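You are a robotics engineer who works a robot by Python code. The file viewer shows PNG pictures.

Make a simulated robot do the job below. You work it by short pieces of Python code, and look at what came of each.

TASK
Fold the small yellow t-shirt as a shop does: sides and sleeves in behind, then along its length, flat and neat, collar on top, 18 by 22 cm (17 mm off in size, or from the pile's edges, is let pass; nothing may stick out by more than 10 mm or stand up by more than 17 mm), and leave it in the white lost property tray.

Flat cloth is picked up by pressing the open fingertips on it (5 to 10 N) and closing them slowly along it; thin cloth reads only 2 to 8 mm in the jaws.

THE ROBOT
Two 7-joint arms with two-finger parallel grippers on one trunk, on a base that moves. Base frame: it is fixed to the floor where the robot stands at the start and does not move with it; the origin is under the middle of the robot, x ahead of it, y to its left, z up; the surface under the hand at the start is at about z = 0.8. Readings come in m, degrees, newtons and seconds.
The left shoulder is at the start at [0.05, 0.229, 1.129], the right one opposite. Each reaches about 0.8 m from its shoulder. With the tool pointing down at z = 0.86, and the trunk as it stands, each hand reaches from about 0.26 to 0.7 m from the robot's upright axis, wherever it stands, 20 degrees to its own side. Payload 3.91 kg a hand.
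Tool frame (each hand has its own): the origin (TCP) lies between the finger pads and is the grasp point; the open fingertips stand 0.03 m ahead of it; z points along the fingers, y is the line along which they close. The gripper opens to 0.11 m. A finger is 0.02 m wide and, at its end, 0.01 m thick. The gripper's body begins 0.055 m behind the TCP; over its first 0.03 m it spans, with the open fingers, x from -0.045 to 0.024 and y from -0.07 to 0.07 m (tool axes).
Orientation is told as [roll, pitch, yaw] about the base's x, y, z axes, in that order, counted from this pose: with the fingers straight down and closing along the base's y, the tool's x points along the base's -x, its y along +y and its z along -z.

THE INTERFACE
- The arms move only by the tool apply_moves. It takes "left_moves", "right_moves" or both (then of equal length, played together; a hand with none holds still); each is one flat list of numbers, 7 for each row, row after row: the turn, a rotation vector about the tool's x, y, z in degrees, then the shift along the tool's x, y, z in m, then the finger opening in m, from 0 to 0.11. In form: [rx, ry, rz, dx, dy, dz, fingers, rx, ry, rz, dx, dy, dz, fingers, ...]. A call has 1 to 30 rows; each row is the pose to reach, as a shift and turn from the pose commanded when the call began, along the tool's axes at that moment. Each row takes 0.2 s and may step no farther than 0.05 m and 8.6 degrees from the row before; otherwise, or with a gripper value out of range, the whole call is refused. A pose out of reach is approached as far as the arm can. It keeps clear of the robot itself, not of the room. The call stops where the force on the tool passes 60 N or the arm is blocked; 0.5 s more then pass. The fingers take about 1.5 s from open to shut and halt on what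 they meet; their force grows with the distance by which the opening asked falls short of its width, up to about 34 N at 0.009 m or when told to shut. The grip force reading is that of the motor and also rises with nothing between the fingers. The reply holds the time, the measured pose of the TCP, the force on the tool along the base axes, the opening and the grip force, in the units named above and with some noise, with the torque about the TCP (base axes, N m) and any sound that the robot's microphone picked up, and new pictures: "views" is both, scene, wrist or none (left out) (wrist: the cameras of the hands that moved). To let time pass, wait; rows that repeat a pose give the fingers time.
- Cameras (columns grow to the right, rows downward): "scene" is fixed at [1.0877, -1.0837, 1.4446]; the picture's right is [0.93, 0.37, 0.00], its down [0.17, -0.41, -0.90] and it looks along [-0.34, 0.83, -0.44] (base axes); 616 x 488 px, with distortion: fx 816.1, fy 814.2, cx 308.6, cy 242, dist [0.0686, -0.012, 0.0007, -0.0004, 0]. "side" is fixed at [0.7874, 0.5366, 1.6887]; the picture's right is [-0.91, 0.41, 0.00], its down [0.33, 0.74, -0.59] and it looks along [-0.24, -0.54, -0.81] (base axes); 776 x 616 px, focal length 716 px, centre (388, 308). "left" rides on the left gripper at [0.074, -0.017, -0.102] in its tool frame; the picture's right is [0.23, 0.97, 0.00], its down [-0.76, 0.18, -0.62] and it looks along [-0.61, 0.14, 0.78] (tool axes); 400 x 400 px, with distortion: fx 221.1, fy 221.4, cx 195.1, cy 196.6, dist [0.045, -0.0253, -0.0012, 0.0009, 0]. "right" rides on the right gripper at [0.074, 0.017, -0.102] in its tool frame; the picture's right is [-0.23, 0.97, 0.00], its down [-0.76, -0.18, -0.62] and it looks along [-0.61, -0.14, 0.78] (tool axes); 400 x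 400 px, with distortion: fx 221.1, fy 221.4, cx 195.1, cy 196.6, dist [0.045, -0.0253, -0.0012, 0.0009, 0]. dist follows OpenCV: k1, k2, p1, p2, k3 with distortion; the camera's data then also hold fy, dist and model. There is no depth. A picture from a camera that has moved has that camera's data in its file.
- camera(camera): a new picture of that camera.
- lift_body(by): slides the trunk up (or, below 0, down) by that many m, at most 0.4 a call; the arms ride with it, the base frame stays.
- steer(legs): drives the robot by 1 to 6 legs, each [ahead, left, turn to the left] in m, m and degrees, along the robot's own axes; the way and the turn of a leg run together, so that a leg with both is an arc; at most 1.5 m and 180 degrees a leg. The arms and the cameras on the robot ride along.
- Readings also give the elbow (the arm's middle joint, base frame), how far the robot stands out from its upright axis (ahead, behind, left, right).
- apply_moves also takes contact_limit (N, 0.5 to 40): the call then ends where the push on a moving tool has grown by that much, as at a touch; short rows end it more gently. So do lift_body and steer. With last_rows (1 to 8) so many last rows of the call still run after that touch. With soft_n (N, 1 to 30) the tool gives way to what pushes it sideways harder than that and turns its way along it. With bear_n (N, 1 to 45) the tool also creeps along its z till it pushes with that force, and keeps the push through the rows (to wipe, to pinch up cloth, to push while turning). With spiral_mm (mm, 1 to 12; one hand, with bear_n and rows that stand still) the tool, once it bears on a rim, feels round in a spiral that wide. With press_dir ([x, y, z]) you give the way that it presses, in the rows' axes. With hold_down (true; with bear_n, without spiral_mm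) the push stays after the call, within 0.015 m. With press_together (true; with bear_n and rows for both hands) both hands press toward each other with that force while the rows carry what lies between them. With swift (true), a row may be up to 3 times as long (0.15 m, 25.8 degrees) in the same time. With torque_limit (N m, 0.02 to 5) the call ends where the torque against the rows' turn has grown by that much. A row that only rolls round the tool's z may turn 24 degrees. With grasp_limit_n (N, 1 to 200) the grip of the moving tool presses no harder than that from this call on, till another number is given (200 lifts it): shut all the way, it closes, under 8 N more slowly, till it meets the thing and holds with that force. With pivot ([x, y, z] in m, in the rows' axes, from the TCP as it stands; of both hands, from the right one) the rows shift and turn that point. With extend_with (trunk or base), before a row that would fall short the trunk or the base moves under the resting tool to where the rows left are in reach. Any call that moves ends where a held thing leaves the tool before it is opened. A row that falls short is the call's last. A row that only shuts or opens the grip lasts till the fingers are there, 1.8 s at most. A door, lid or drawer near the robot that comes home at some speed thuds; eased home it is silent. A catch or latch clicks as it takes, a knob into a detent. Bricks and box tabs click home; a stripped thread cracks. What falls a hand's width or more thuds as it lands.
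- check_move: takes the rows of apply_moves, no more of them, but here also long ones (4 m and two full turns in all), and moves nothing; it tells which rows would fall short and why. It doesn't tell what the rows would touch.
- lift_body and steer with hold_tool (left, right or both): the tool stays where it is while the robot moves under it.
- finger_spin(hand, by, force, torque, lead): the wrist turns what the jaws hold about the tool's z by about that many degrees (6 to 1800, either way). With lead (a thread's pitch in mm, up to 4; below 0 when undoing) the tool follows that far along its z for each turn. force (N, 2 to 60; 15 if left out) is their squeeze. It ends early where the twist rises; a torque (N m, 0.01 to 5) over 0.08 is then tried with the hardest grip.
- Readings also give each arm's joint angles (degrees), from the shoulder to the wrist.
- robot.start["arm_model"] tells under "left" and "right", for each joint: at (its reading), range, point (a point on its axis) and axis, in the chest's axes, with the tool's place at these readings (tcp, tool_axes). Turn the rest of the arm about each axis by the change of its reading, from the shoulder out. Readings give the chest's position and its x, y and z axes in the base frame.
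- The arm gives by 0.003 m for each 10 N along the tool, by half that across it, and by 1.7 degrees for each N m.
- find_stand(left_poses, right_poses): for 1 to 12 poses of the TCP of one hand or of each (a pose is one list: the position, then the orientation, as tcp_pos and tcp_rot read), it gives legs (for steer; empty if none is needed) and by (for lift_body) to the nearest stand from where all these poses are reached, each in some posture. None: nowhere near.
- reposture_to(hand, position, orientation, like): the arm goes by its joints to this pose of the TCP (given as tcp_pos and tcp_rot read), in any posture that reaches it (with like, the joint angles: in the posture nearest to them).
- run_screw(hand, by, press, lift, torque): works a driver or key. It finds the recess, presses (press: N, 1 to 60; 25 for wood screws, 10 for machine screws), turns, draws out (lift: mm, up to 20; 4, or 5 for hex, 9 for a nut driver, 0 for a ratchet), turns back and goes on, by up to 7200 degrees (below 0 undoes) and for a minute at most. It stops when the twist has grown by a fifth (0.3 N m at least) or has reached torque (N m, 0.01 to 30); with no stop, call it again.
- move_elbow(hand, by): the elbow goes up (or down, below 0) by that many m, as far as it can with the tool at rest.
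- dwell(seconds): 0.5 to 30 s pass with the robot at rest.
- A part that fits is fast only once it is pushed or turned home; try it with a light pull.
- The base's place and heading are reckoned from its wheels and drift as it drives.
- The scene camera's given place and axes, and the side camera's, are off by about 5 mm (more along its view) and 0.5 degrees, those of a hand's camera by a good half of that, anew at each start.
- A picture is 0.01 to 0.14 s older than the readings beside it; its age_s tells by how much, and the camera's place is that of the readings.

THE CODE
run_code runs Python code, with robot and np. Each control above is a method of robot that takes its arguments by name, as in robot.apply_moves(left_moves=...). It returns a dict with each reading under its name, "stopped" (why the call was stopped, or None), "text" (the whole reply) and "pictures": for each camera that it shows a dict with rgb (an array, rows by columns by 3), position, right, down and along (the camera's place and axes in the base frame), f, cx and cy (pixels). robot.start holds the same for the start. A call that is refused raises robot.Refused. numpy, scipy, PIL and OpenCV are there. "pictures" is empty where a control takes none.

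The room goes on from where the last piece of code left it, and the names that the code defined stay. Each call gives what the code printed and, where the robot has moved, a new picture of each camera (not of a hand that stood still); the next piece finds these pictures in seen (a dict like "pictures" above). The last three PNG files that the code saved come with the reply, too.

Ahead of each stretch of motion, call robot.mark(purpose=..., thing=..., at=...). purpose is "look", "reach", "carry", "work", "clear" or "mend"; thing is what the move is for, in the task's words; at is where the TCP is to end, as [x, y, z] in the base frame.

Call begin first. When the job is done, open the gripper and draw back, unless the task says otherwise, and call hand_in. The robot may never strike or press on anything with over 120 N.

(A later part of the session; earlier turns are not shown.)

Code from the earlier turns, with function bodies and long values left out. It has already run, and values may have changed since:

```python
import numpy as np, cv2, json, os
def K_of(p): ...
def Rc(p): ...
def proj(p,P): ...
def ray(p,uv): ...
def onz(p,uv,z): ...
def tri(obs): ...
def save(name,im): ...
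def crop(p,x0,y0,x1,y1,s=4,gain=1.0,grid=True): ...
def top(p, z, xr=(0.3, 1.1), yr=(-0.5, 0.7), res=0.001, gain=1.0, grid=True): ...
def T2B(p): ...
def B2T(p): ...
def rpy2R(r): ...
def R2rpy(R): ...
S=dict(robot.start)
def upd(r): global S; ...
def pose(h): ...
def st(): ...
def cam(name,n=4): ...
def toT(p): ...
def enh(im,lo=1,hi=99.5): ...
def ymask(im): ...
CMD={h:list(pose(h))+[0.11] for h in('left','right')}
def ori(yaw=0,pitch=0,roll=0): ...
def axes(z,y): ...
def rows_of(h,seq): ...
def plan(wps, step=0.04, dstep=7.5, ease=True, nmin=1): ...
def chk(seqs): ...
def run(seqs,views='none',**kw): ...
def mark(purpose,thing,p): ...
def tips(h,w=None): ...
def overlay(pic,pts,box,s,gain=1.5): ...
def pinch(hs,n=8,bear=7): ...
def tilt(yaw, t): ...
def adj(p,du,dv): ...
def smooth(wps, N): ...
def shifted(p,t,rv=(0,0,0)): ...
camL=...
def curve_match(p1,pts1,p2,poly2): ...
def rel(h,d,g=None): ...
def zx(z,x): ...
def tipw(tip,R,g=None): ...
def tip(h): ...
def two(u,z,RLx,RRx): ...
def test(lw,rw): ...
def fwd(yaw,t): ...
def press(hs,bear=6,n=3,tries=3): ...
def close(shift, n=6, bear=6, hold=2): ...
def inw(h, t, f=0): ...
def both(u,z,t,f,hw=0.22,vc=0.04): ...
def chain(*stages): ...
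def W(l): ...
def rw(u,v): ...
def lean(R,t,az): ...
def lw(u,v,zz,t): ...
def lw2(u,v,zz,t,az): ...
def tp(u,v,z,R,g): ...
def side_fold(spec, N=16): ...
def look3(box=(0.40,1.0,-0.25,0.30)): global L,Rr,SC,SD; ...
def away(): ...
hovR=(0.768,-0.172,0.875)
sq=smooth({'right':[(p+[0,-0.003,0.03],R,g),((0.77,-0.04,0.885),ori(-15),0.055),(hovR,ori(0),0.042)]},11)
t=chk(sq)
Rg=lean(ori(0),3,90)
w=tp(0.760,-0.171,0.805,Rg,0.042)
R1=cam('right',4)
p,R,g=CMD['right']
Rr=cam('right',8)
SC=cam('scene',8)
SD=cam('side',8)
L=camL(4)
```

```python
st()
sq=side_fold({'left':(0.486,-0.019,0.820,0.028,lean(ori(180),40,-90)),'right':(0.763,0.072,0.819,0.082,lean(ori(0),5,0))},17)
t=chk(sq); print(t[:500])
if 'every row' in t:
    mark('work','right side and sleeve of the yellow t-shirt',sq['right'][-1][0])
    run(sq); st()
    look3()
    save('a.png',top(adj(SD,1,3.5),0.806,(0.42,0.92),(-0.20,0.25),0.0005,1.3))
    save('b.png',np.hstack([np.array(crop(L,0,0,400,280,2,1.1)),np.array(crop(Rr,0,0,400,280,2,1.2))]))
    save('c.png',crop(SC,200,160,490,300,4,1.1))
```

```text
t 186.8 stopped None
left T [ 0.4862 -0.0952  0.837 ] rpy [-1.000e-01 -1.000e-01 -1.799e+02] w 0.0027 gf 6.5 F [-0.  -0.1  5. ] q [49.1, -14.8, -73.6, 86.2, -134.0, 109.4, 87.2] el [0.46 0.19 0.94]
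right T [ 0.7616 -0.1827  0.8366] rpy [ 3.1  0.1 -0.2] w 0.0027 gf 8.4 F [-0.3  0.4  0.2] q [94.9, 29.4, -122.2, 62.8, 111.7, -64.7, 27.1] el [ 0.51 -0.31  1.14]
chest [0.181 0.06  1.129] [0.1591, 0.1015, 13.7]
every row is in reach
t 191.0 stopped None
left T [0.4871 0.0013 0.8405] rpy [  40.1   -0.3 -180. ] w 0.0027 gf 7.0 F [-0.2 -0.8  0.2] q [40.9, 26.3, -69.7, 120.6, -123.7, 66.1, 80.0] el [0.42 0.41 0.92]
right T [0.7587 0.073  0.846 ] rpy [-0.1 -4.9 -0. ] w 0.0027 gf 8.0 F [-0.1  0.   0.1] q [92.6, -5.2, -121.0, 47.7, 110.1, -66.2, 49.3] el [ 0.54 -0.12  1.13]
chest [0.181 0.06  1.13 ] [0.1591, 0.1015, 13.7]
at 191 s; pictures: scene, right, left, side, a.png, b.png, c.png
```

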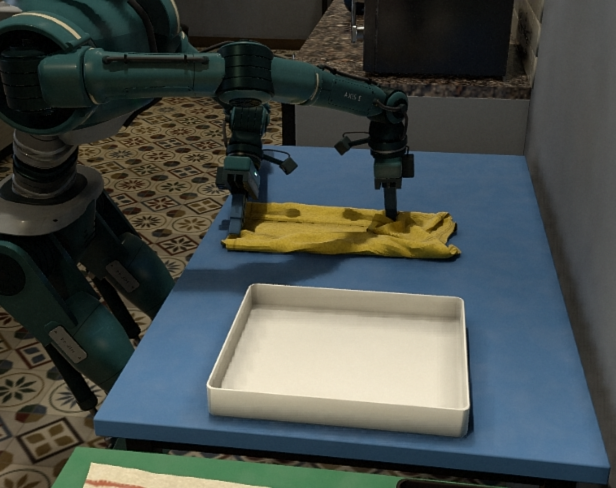

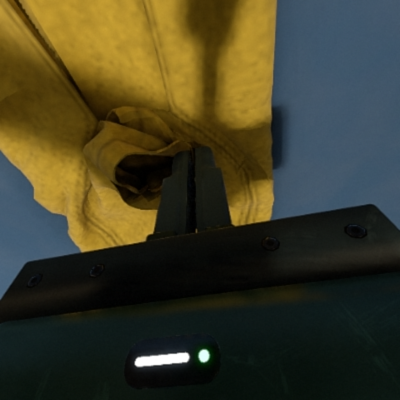

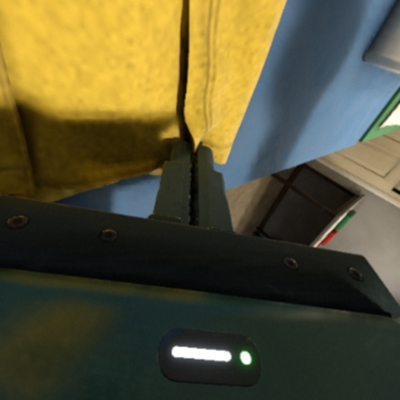

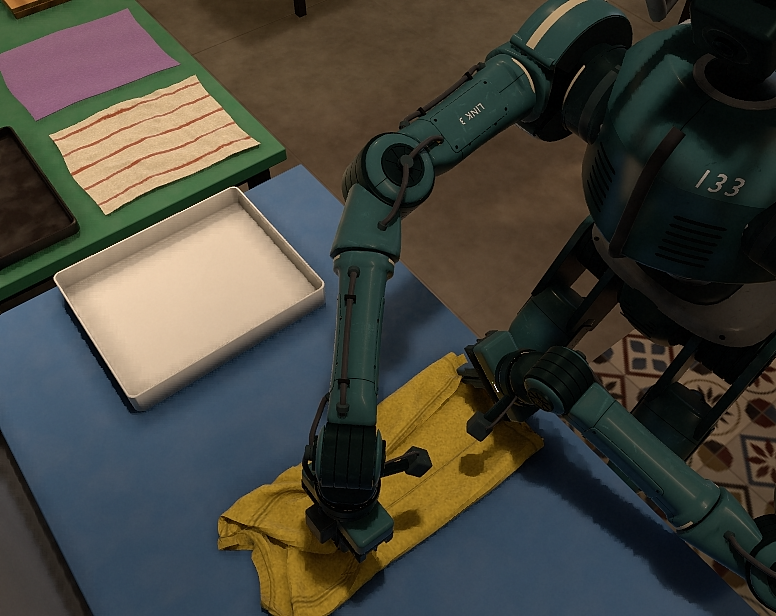

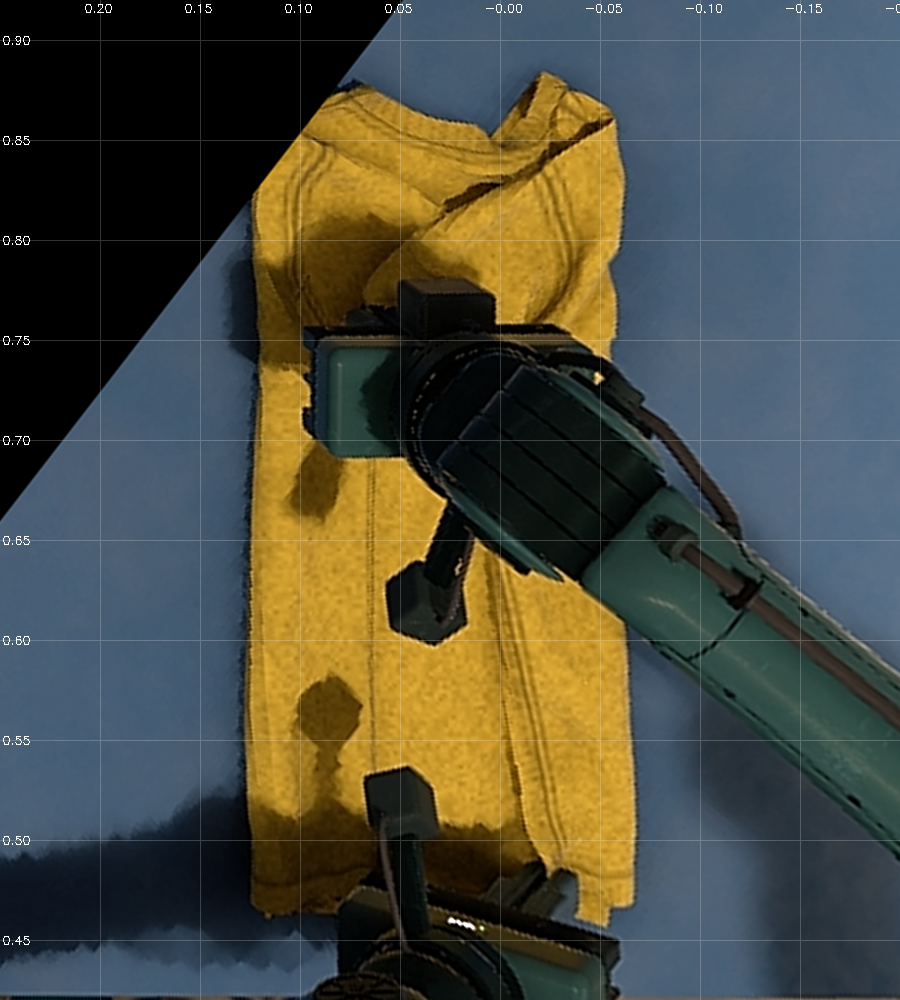

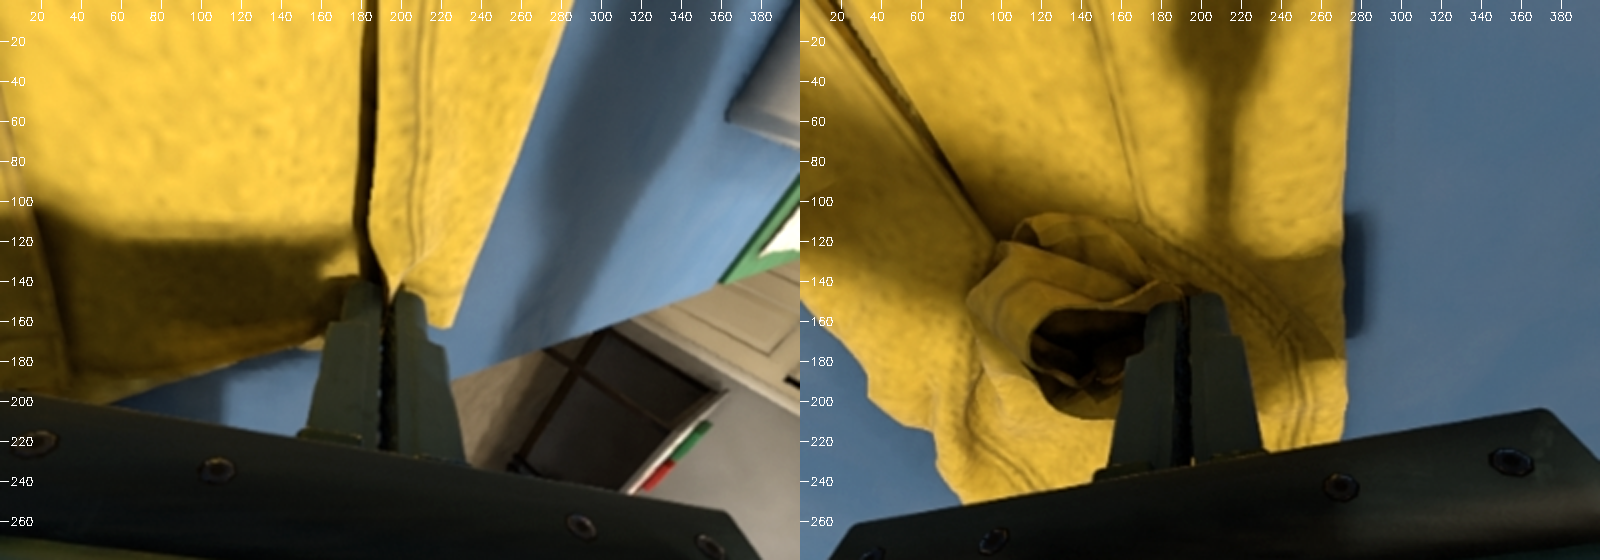

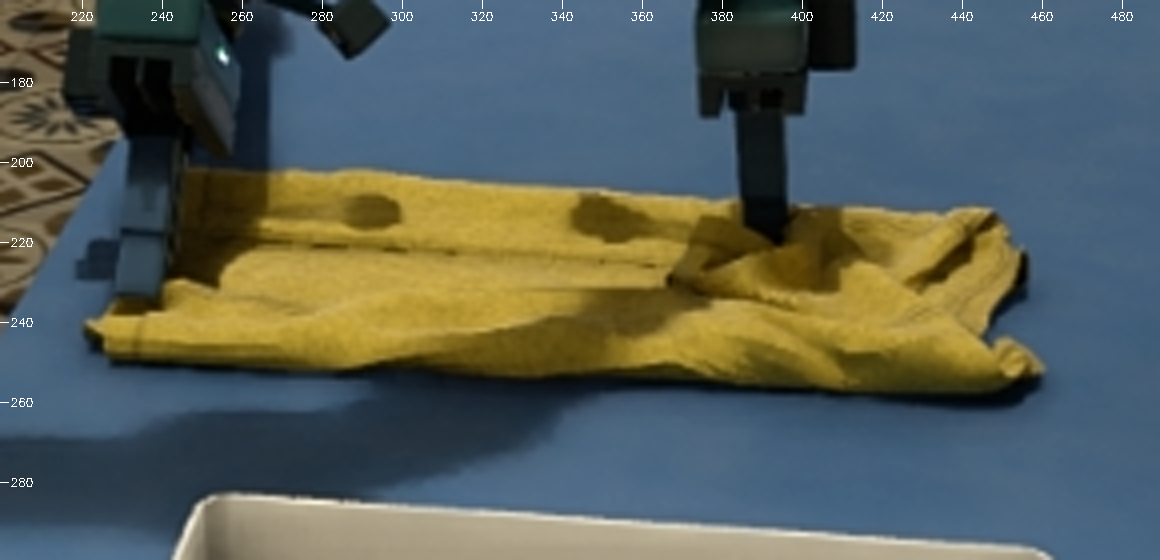

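```python
Rr=cam('right',10); SC=cam('scene',10); SD=cam('side',8); L=camL(5)
save('a.png',crop(Rr,40,70,280,260,4,1.5))
save('b.png',crop(SC,345,195,470,265,9,1.3))
a=np.array(top(Rr,0.808,(0.66,0.90),(-0.10,0.15),0.0005,1.3)); b=np.array(top(L,0.811,(0.42,0.66),(-0.10,0.15),0.0005,1.1))
save('c.png',np.hstack([a,b]))
```

```text
Traceback (most recent call last):
  File "code90", line 5, in <module>
    save('c.png',np.hstack([a,b]))
                 ~~~~~~~~~^^^^^^^
ValueError: all the input array dimensions except for the concatenation axis must match exactly, but along dimension 0, the array at index 0 has size 480 and the array at index 1 has size 481
at 191 s; pictures: a.png, b.png
```

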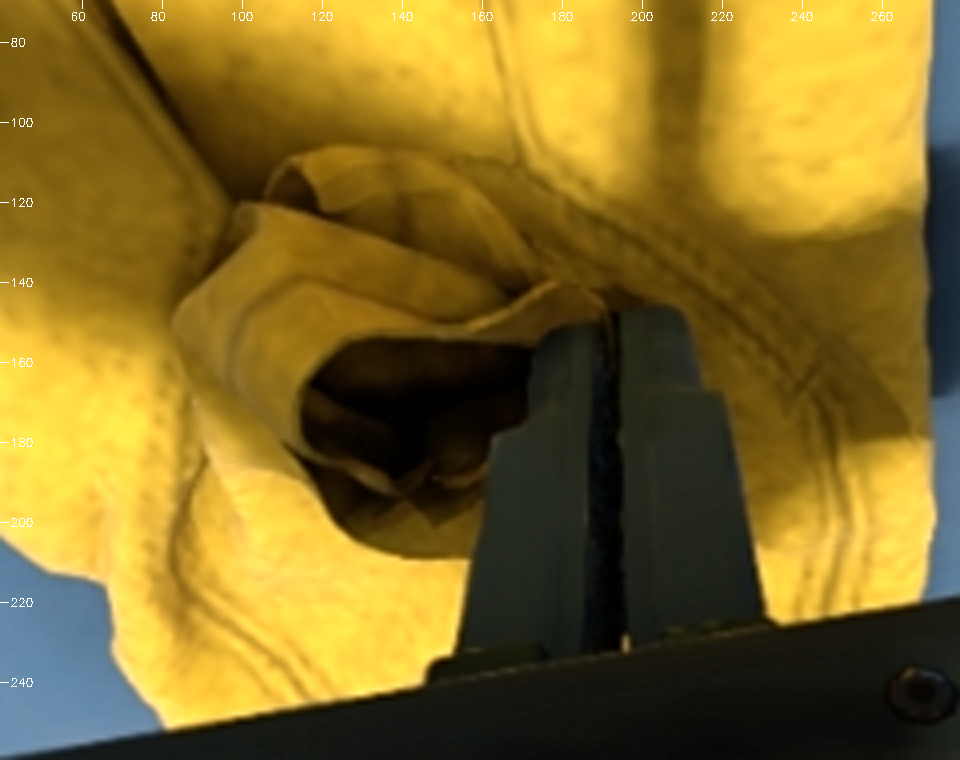

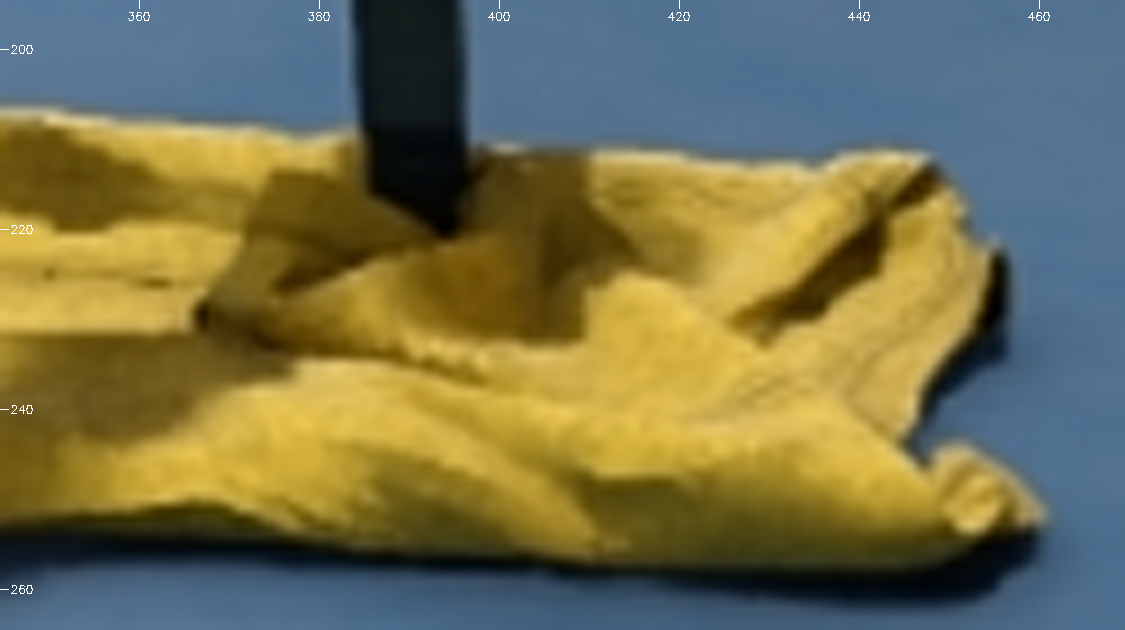

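```python
pL,RL,_=CMD['left']; pR,RR,_=CMD['right']
rowsL=[(pL+[0,0.022*s,0.002*np.sin(np.pi*s)-0.001*s],RL,0.0) for s in (0.2,0.55,0.85,1.0)]
rowsR=[(pR+[0,0.001,-0.002],RR,0.0),(pR+[0,0.003,-0.004],RR,0.0),(pR+[0,0.008,-0.004],RR,0.012),(pR+[0,0.014,-0.004],RR,0.024)]
mark('work','right side of the yellow t-shirt',rowsL[-1][0])
run({'left':rowsL,'right':rowsR})
p=CMD['right'][0]; tgt=np.array([0.762,0.058,0.892])
sq=smooth({'right':[(p+[0,0.004,0.02],RR,0.028),(p+[0,-0.004,0.042],RR,0.032),(tgt,RR,0.034)]},7)
t=chk(sq); print(t[:300])
mark('mend','gaping right cuff of the yellow t-shirt',tgt)
run(sq); st()
Rr=cam('right',10); SC=cam('scene',10); SD=cam('side',8); L=camL(5)
save('a.png',crop(Rr,40,20,300,240,4,1.5))
save('b.png',crop(SC,345,195,470,265,9,1.3))
save('c.png',top(adj(SD,1,3.5),0.806,(0.42,0.92),(-0.20,0.25),0.0005,1.3))
```

```text
every row is in reach
t 194.4 stopped None
left T [0.4868 0.0228 0.8397] rpy [  40.1   -0.3 -180. ] w 0.0027 gf 6.6 F [-0.2 -1.   0.1] q [40.0, 30.6, -68.7, 122.7, -121.9, 65.1, 78.0] el [0.41 0.43 0.92]
right T [0.7609 0.0587 0.8889] rpy [-0.1 -5.  -0.1] w 0.0347 gf 0.1 F [-0.3  0.2  0. ] q [98.0, -1.7, -120.0, 52.7, 111.7, -68.6, 49.5] el [ 0.54 -0.14  1.16]
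chest [0.181 0.06  1.13 ] [0.1591, 0.1015, 13.7]
at 194 s; pictures: scene, right, left, side, a.png, b.png, c.png
```

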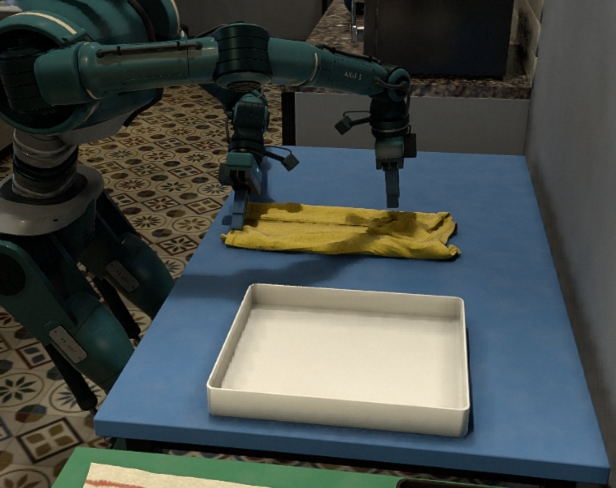

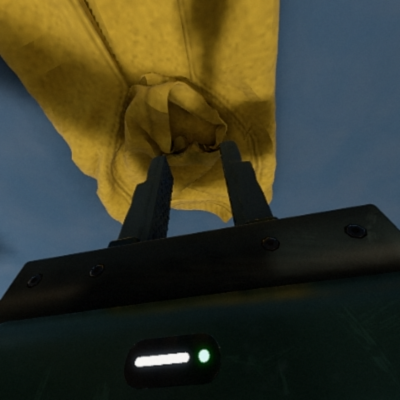

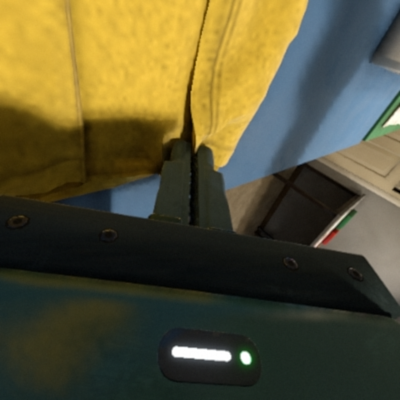

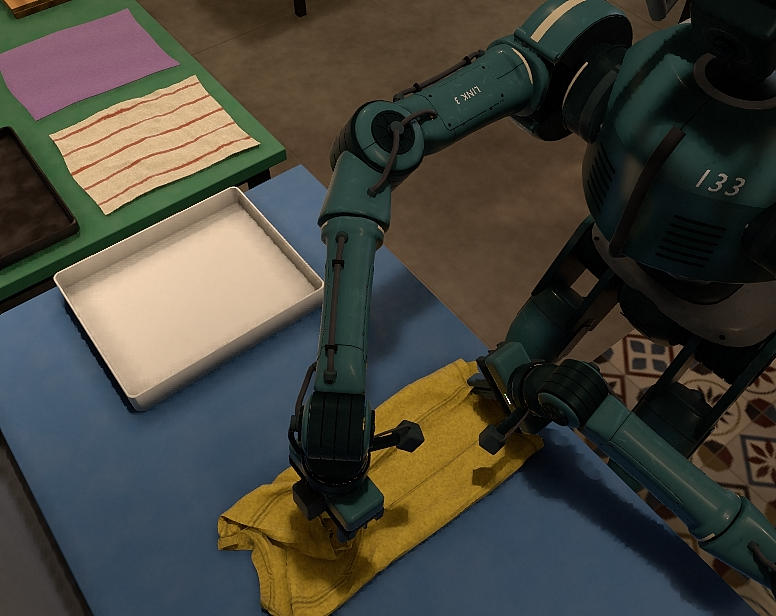

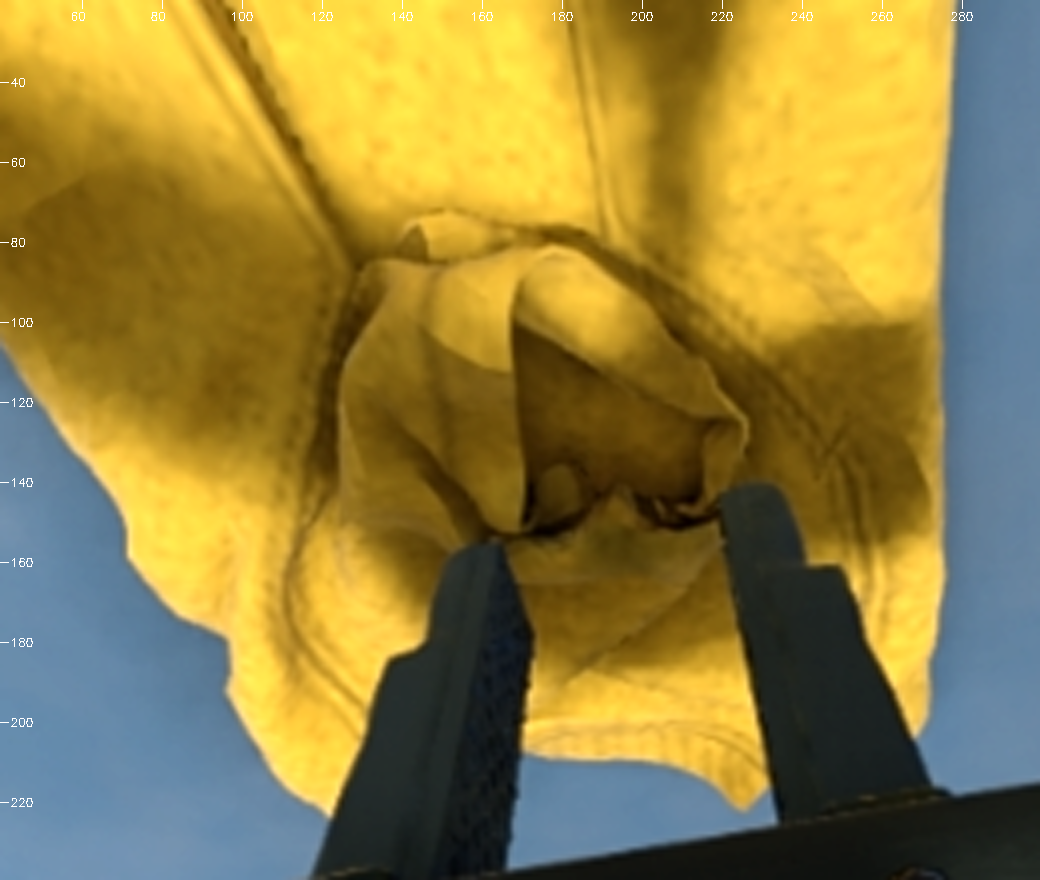

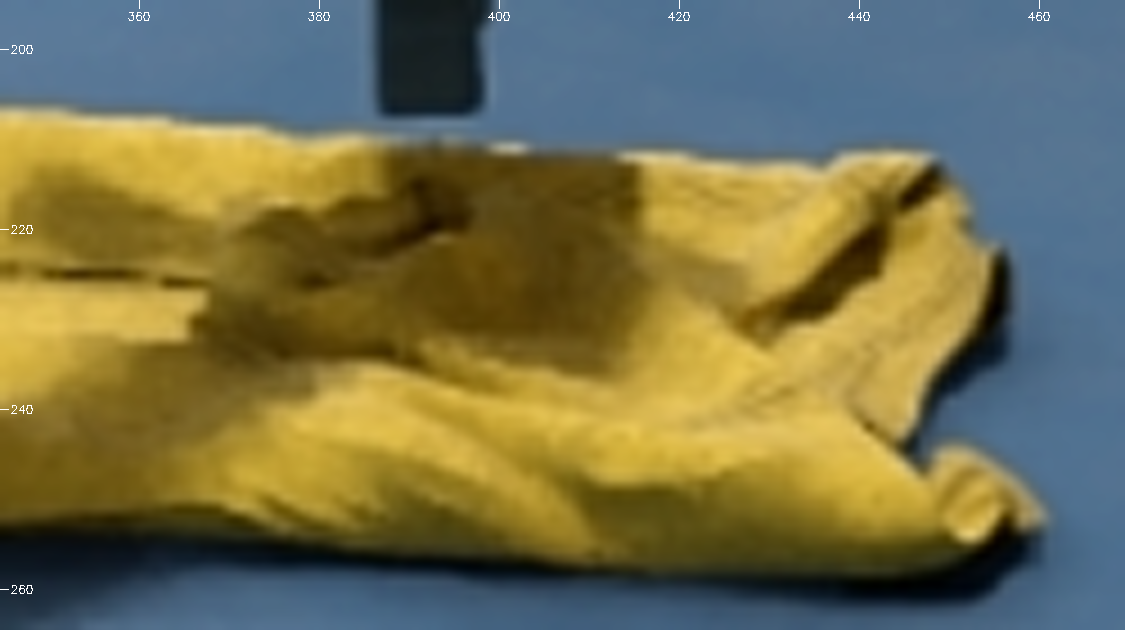

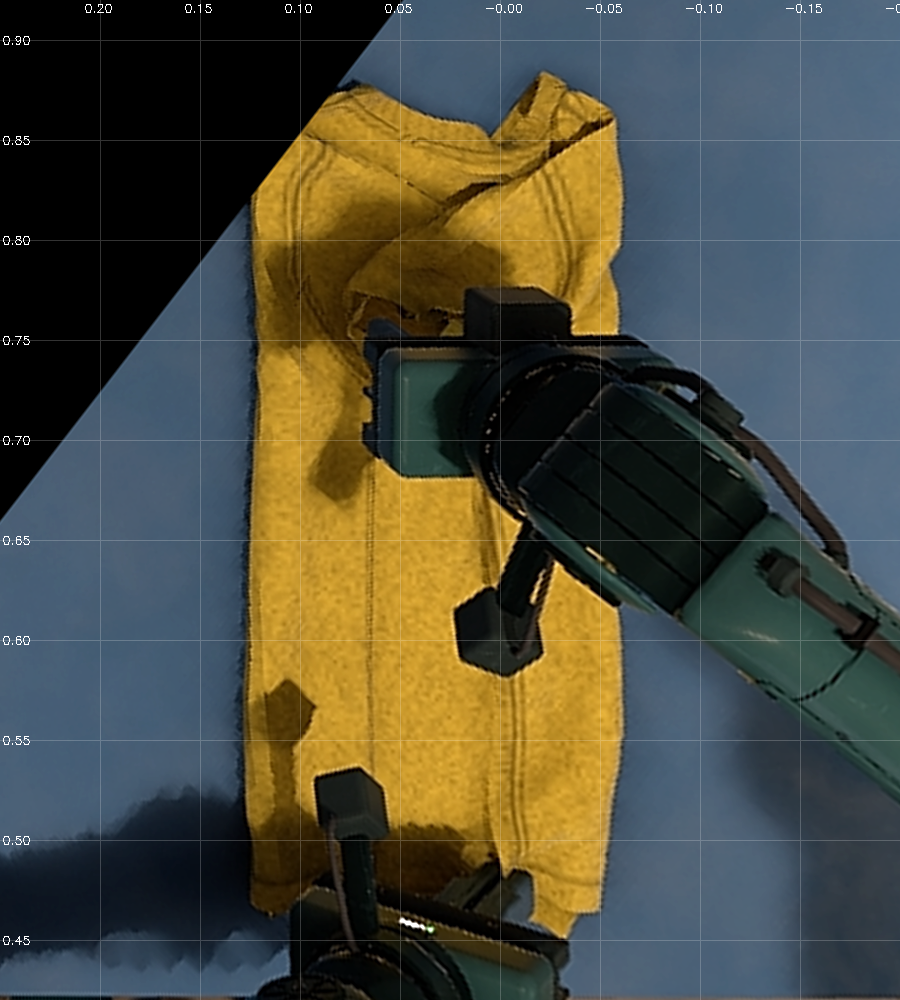

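```python
tR=tips('right'); 
print('scene tips',np.array([proj(SC,t) for t in tR]).round(1).tolist())
SCa=adj(SC,-5,2)
print('adj',np.array([proj(SCa,t) for t in tR]).round(1).tolist())
for z in (0.815,0.825,0.835,0.845):
    P=[onz(Rr,uv,z) for uv in [(168,92),(168,112),(170,135),(169,151),(195,143),(220,153),(226,128)]]
    print(z,[np.round(p[:2],3).tolist() for p in P]); print('   scene',[np.round(proj(SCa,p),1).tolist() for p in P])
save('a.png',crop(SC,360,205,425,245,16,1.9))
save('b.png',crop(SD,280,490,390,590,9,2.0))
save('c.png',crop(Rr,110,65,250,195,7,1.7))
```

```text
scene tips [[[402.9, 204.4]], [[391.6, 204.7]], [[402.6, 206.7]], [[391.3, 206.9]], [[403.7, 197.0]], [[392.7, 197.3]], [[403.9, 194.9]], [[393.0, 195.2]]]
adj [[[397.9, 206.4]], [[386.6, 206.7]], [[397.6, 208.7]], [[386.3, 208.9]], [[398.7, 199.0]], [[387.7, 199.3]], [[398.9, 196.9]], [[388.0, 197.2]]]
0.815 [[[0.729, 0.048, 0.815]], [[0.743, 0.043, 0.815]], [[0.762, 0.039, 0.815]], [[0.776, 0.034, 0.815]], [[0.774, 0.058, 0.815]], [[0.788, 0.077, 0.815]], [[0.766, 0.085, 0.815]]]
   scene [[[372.5, 226.1]], [[379.8, 227.6]], [[390.0, 229.2]], [[397.8, 231.0]], [[397.1, 225.4]], [[405.6, 221.5]], [[393.8, 219.0]]]
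0.825 [[[0.726, 0.05, 0.825]], [[0.739, 0.045, 0.825]], [[0.757, 0.041, 0.825]], [[0.77, 0.036, 0.825]], [[0.768, 0.059, 0.825]], [[0.782, 0.077, 0.825]], [[0.761, 0.085, 0.825]]]
   scene [[[371.1, 220.7]], [[378.0, 222.1]], [[387.5, 223.6]], [[394.9, 225.2]], [[394.3, 220.0]], [[402.3, 216.4]], [[391.2, 214.1]]]
0.835 [[[0.723, 0.051, 0.835]], [[0.735, 0.047, 0.835]], [[0.752, 0.044, 0.835]], [[0.764, 0.039, 0.835]], [[0.762, 0.06, 0.835]], [[0.775, 0.077, 0.835]], [[0.756, 0.084, 0.835]]]
   scene [[[369.7, 215.2]], [[376.2, 216.5]], [[385.1, 217.9]], [[392.0, 219.4]], [[391.5, 214.6]], [[399.1, 211.3]], [[388.6, 209.1]]]
0.845 [[[0.72, 0.053, 0.845]], [[0.732, 0.049, 0.845]], [[0.747, 0.046, 0.845]], [[0.759, 0.041, 0.845]], [[0.757, 0.061, 0.845]], [[0.769, 0.077, 0.845]], [[0.751, 0.084, 0.845]]]
   scene [[[368.3, 209.8]], [[374.4, 210.9]], [[382.7, 212.2]], [[389.1, 213.6]], [[388.6, 209.2]], [[395.8, 206.1]], [[386.0, 204.1]]]
at 194 s; pictures: a.png, b.png, c.png
```

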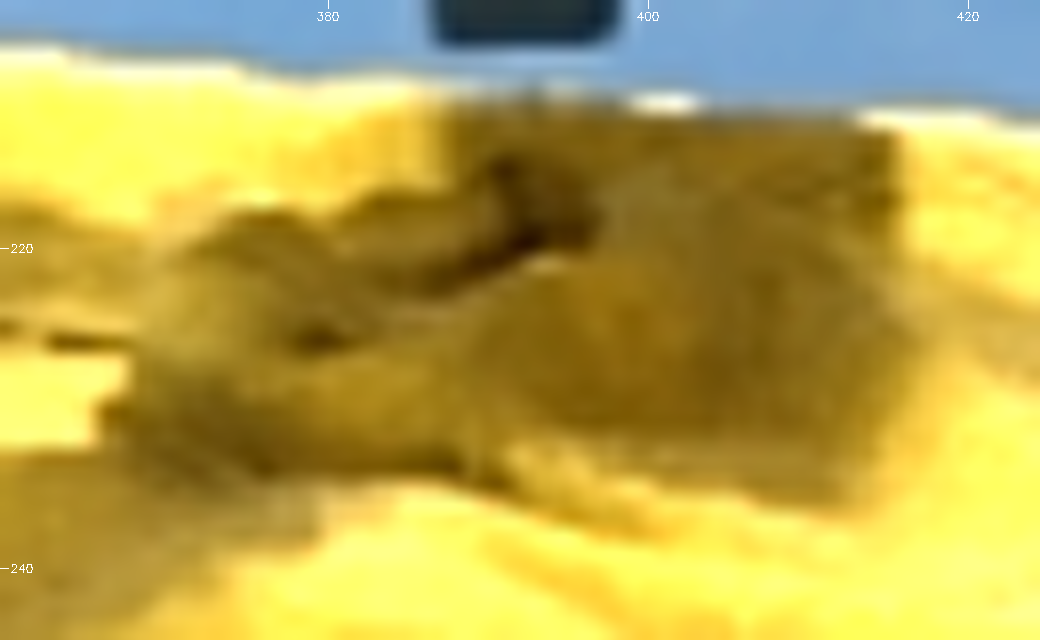

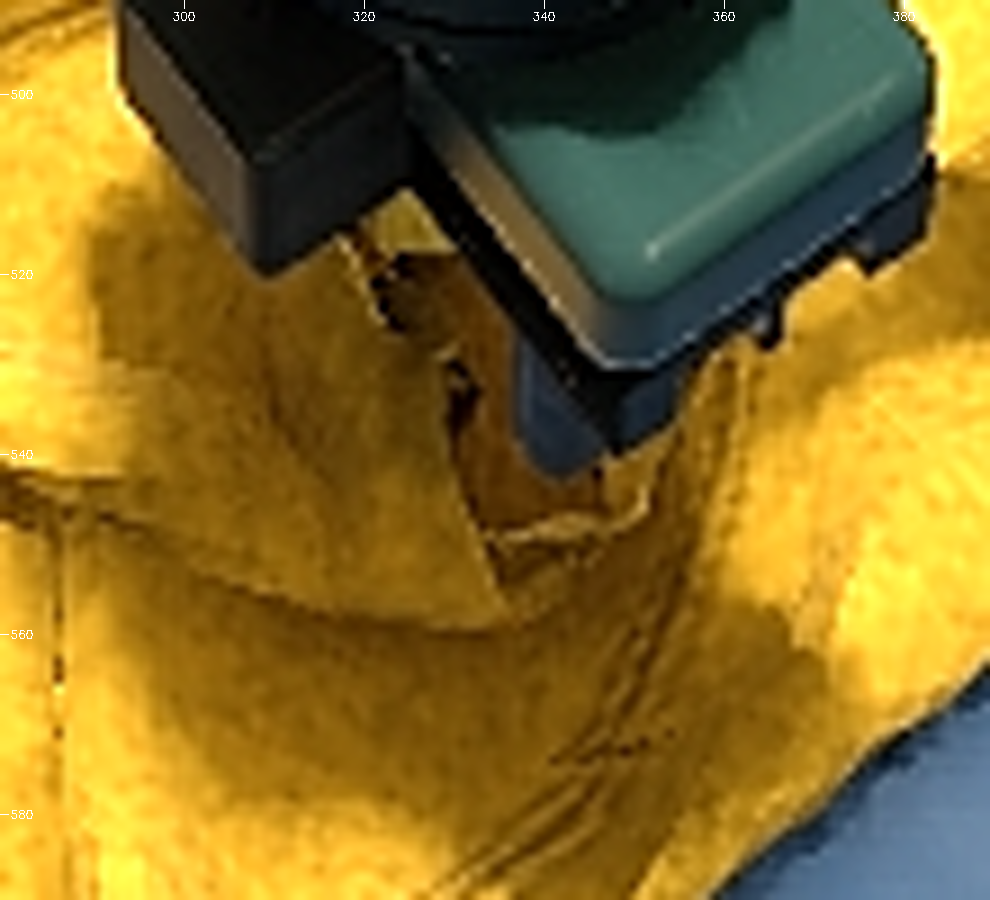

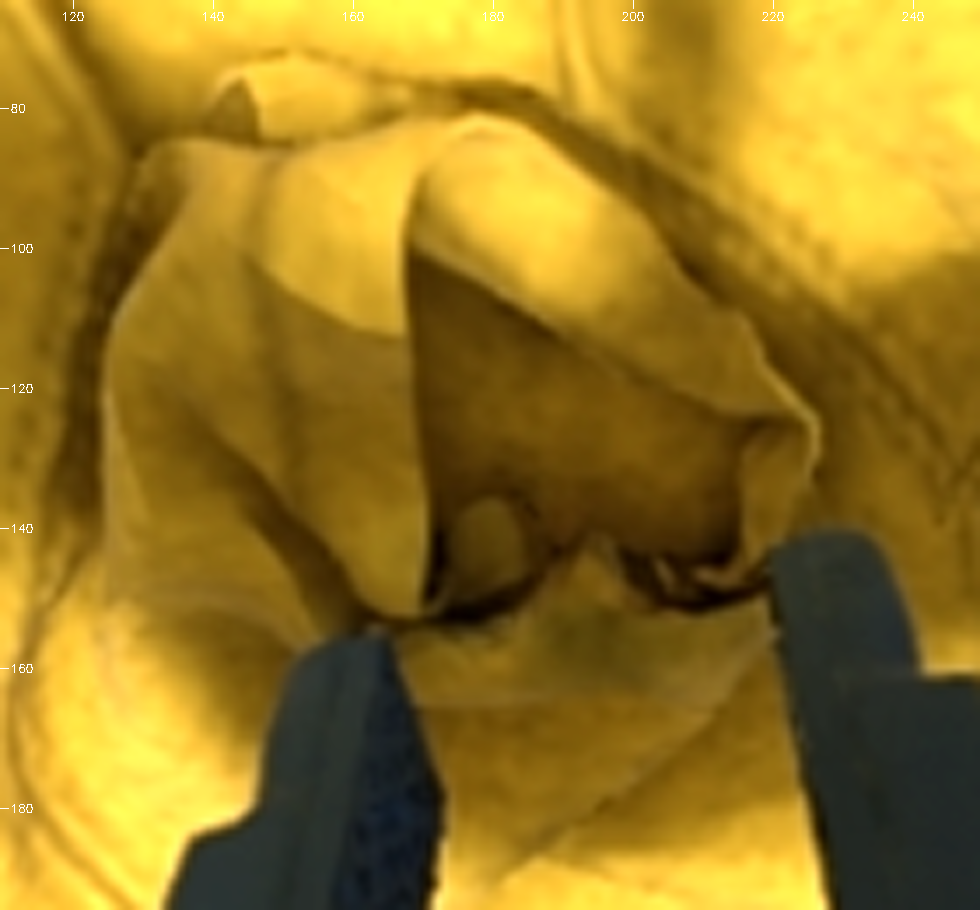

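```python
Rg=lean(ori(0),8,90)
w=tp(0.752,0.042,0.8175,Rg,0.030)
sq=smooth({'right':[(w[0]+[0,0,0.022],Rg,0.031),w]},7)
t=chk(sq); print(t[:300])
if 'every row' in t:
    mark('mend','gaping right cuff of the yellow t-shirt',w[0])
    run(sq); R1=cam('right',4); print(B2T(S['right_force']))
    p,R,g=CMD['right']
    rows=[(p+R@[0,-0.0135*k/3,0],R,0.030*(1-k/3)) for k in range(1,4)]; rows.append(rows[-1])
    run({'right':rows}); st(); R2=cam('right',4)
    SC=cam('scene',6)
    save('a.png',np.hstack([np.array(crop(R1,80,60,280,240,4,1.5)),np.array(crop(R2,80,60,280,240,4,1.5))]))
    save('b.png',crop(SC,345,195,470,265,9,1.3))
```

```text
every row is in reach
[-0.07326008  0.12096677  0.3       ]
t 197.4 stopped None
left T [0.4867 0.0228 0.8397] rpy [  40.1   -0.3 -180. ] w 0.0027 gf 7.0 F [-0.2 -0.9  0.2] q [40.3, 30.5, -68.5, 123.1, -121.7, 65.4, 78.3] el [0.42 0.43 0.92]
right T [0.7515 0.0251 0.8428] rpy [ 7.8  0.2 -0. ] w 0.0023 gf 13.7 F [-0.5  0.4  0.3] q [93.1, 6.7, -118.5, 56.5, 115.3, -63.4, 42.9] el [ 0.54 -0.19  1.13]
chest [0.181 0.06  1.127] [0.1591, 0.1015, 13.7]
at 197 s; pictures: scene, right, side, a.png, b.png
```

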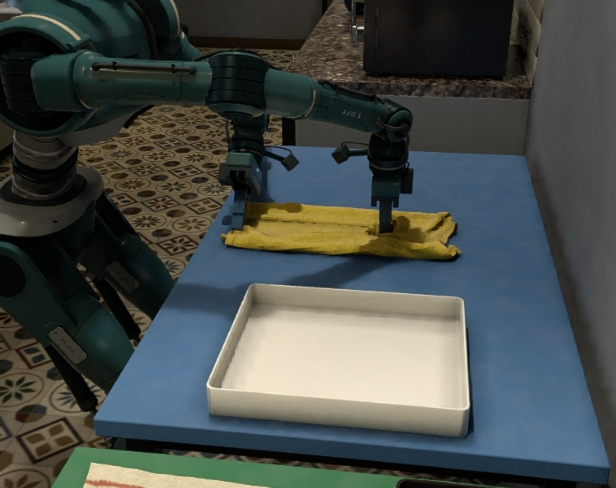

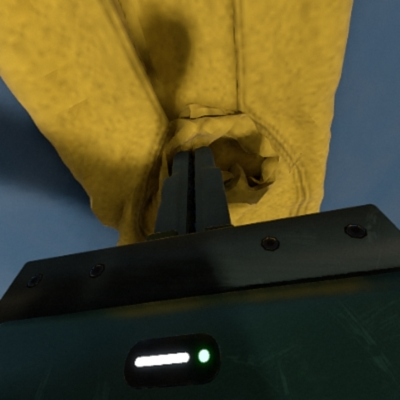

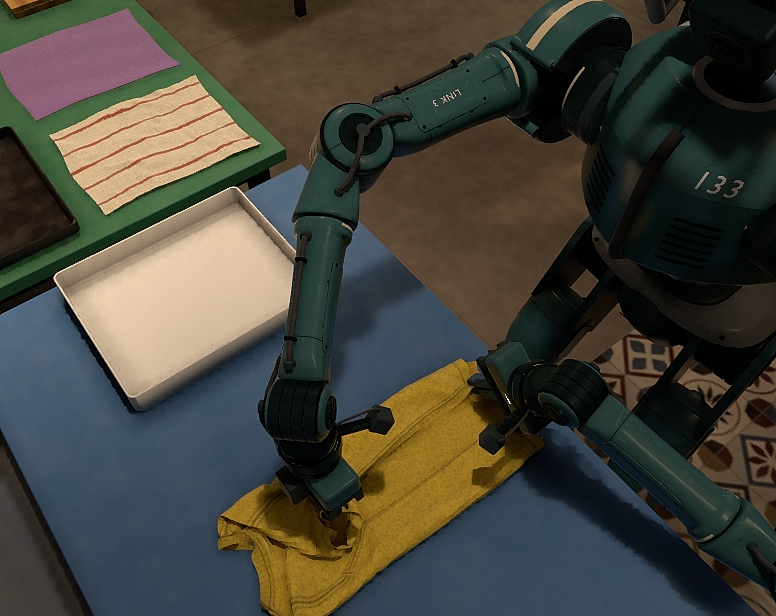

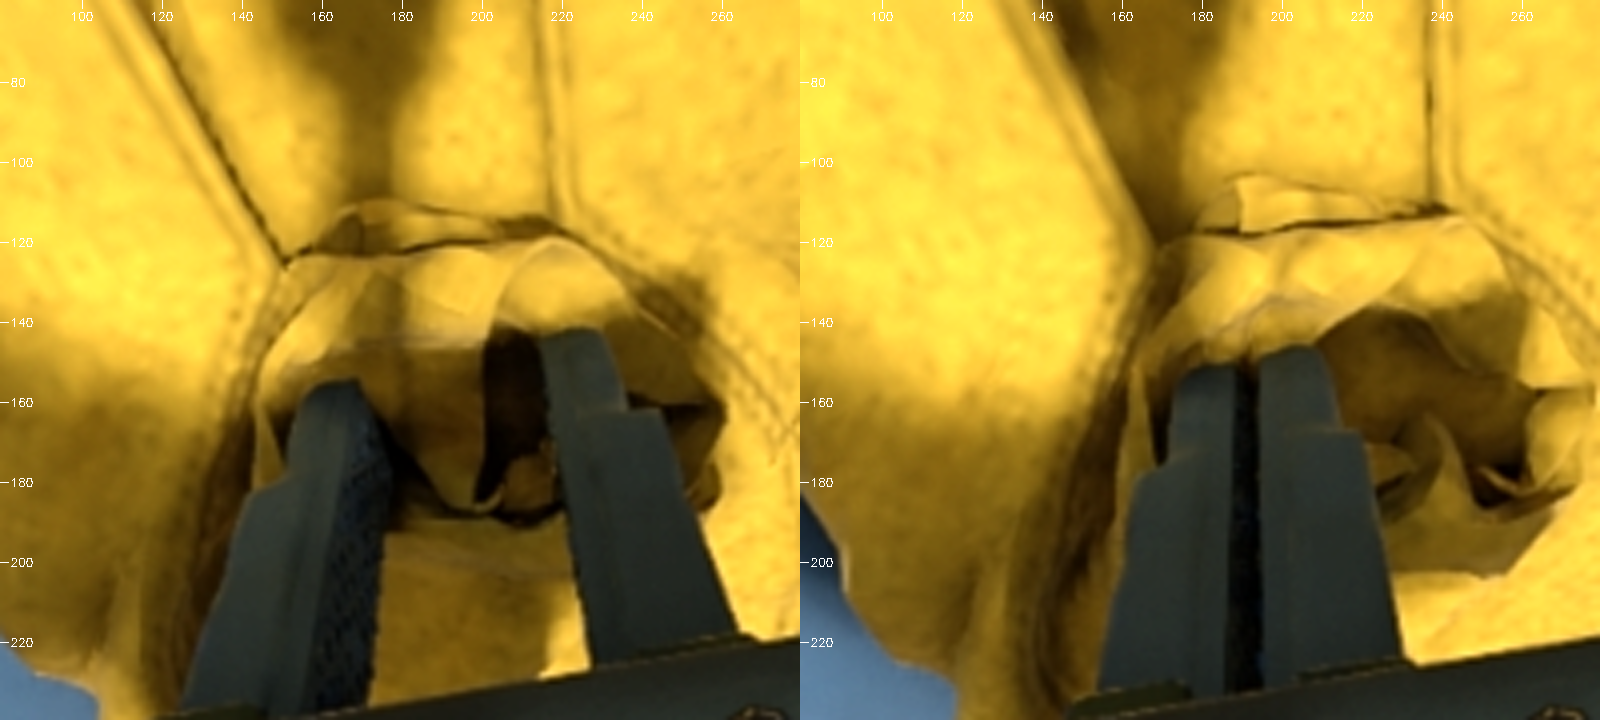

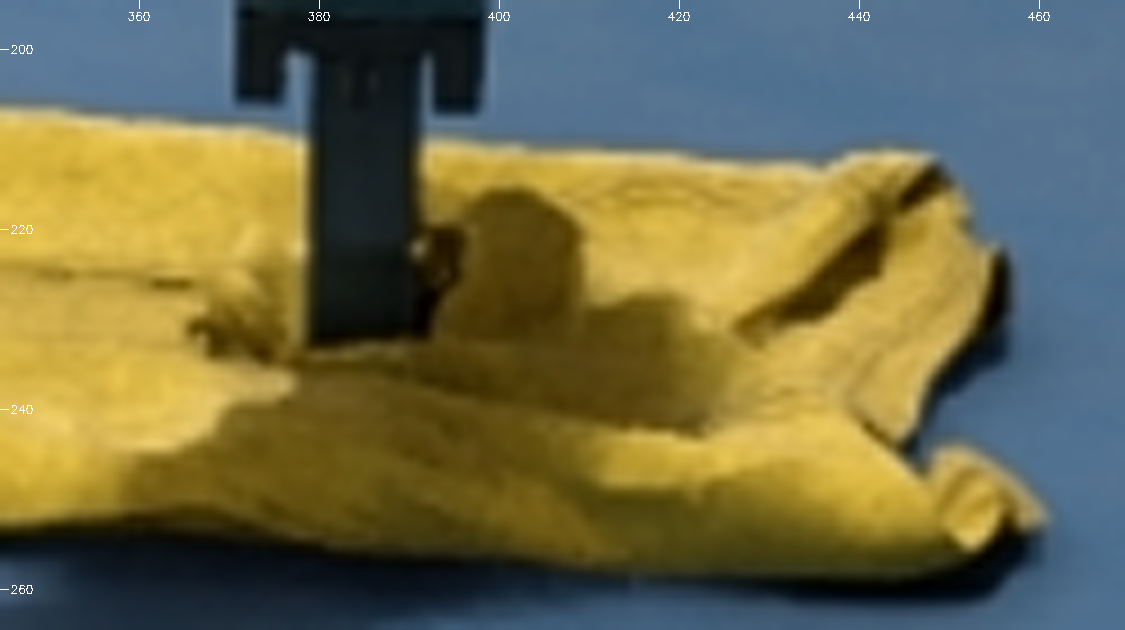

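```python
p,R,g=CMD['right']
tgt=p+[-0.002,0.043,0.009]
mark('mend','gaping right cuff of the yellow t-shirt',tgt)
run(smooth({'right':[(p+[0,0.012,0.012],R,0),(p+[-0.001,0.032,0.014],lean(ori(0),4,90),0),(tgt,ori(0),0)]},7)); st()
Rr=cam('right',10); SC=cam('scene',10); SD=cam('side',8)
save('a.png',crop(Rr,20,40,300,260,4,1.5))
save('b.png',crop(SC,345,195,470,265,9,1.3))
save('c.png',top(adj(SD,1,3.5),0.806,(0.42,0.92),(-0.20,0.25),0.0005,1.3))
```

```text
t 199.3 stopped None
left T [0.4868 0.0227 0.8398] rpy [  40.1   -0.3 -180. ] w 0.0027 gf 7.0 F [-0.4 -0.8  0.2] q [40.3, 30.5, -68.5, 123.1, -121.7, 65.4, 78.3] el [0.42 0.43 0.92]
right T [0.7488 0.0678 0.8513] rpy [-0.1  0.1  0.1] w 0.0023 gf 13.1 F [-0.1 -0.1  0.1] q [92.7, -4.8, -119.6, 46.3, 113.5, -71.1, 46.3] el [ 0.54 -0.13  1.13]
chest [0.181 0.06  1.127] [0.1591, 0.1015, 13.7]
at 200 s; pictures: scene, right, side, a.png, b.png, c.png
```

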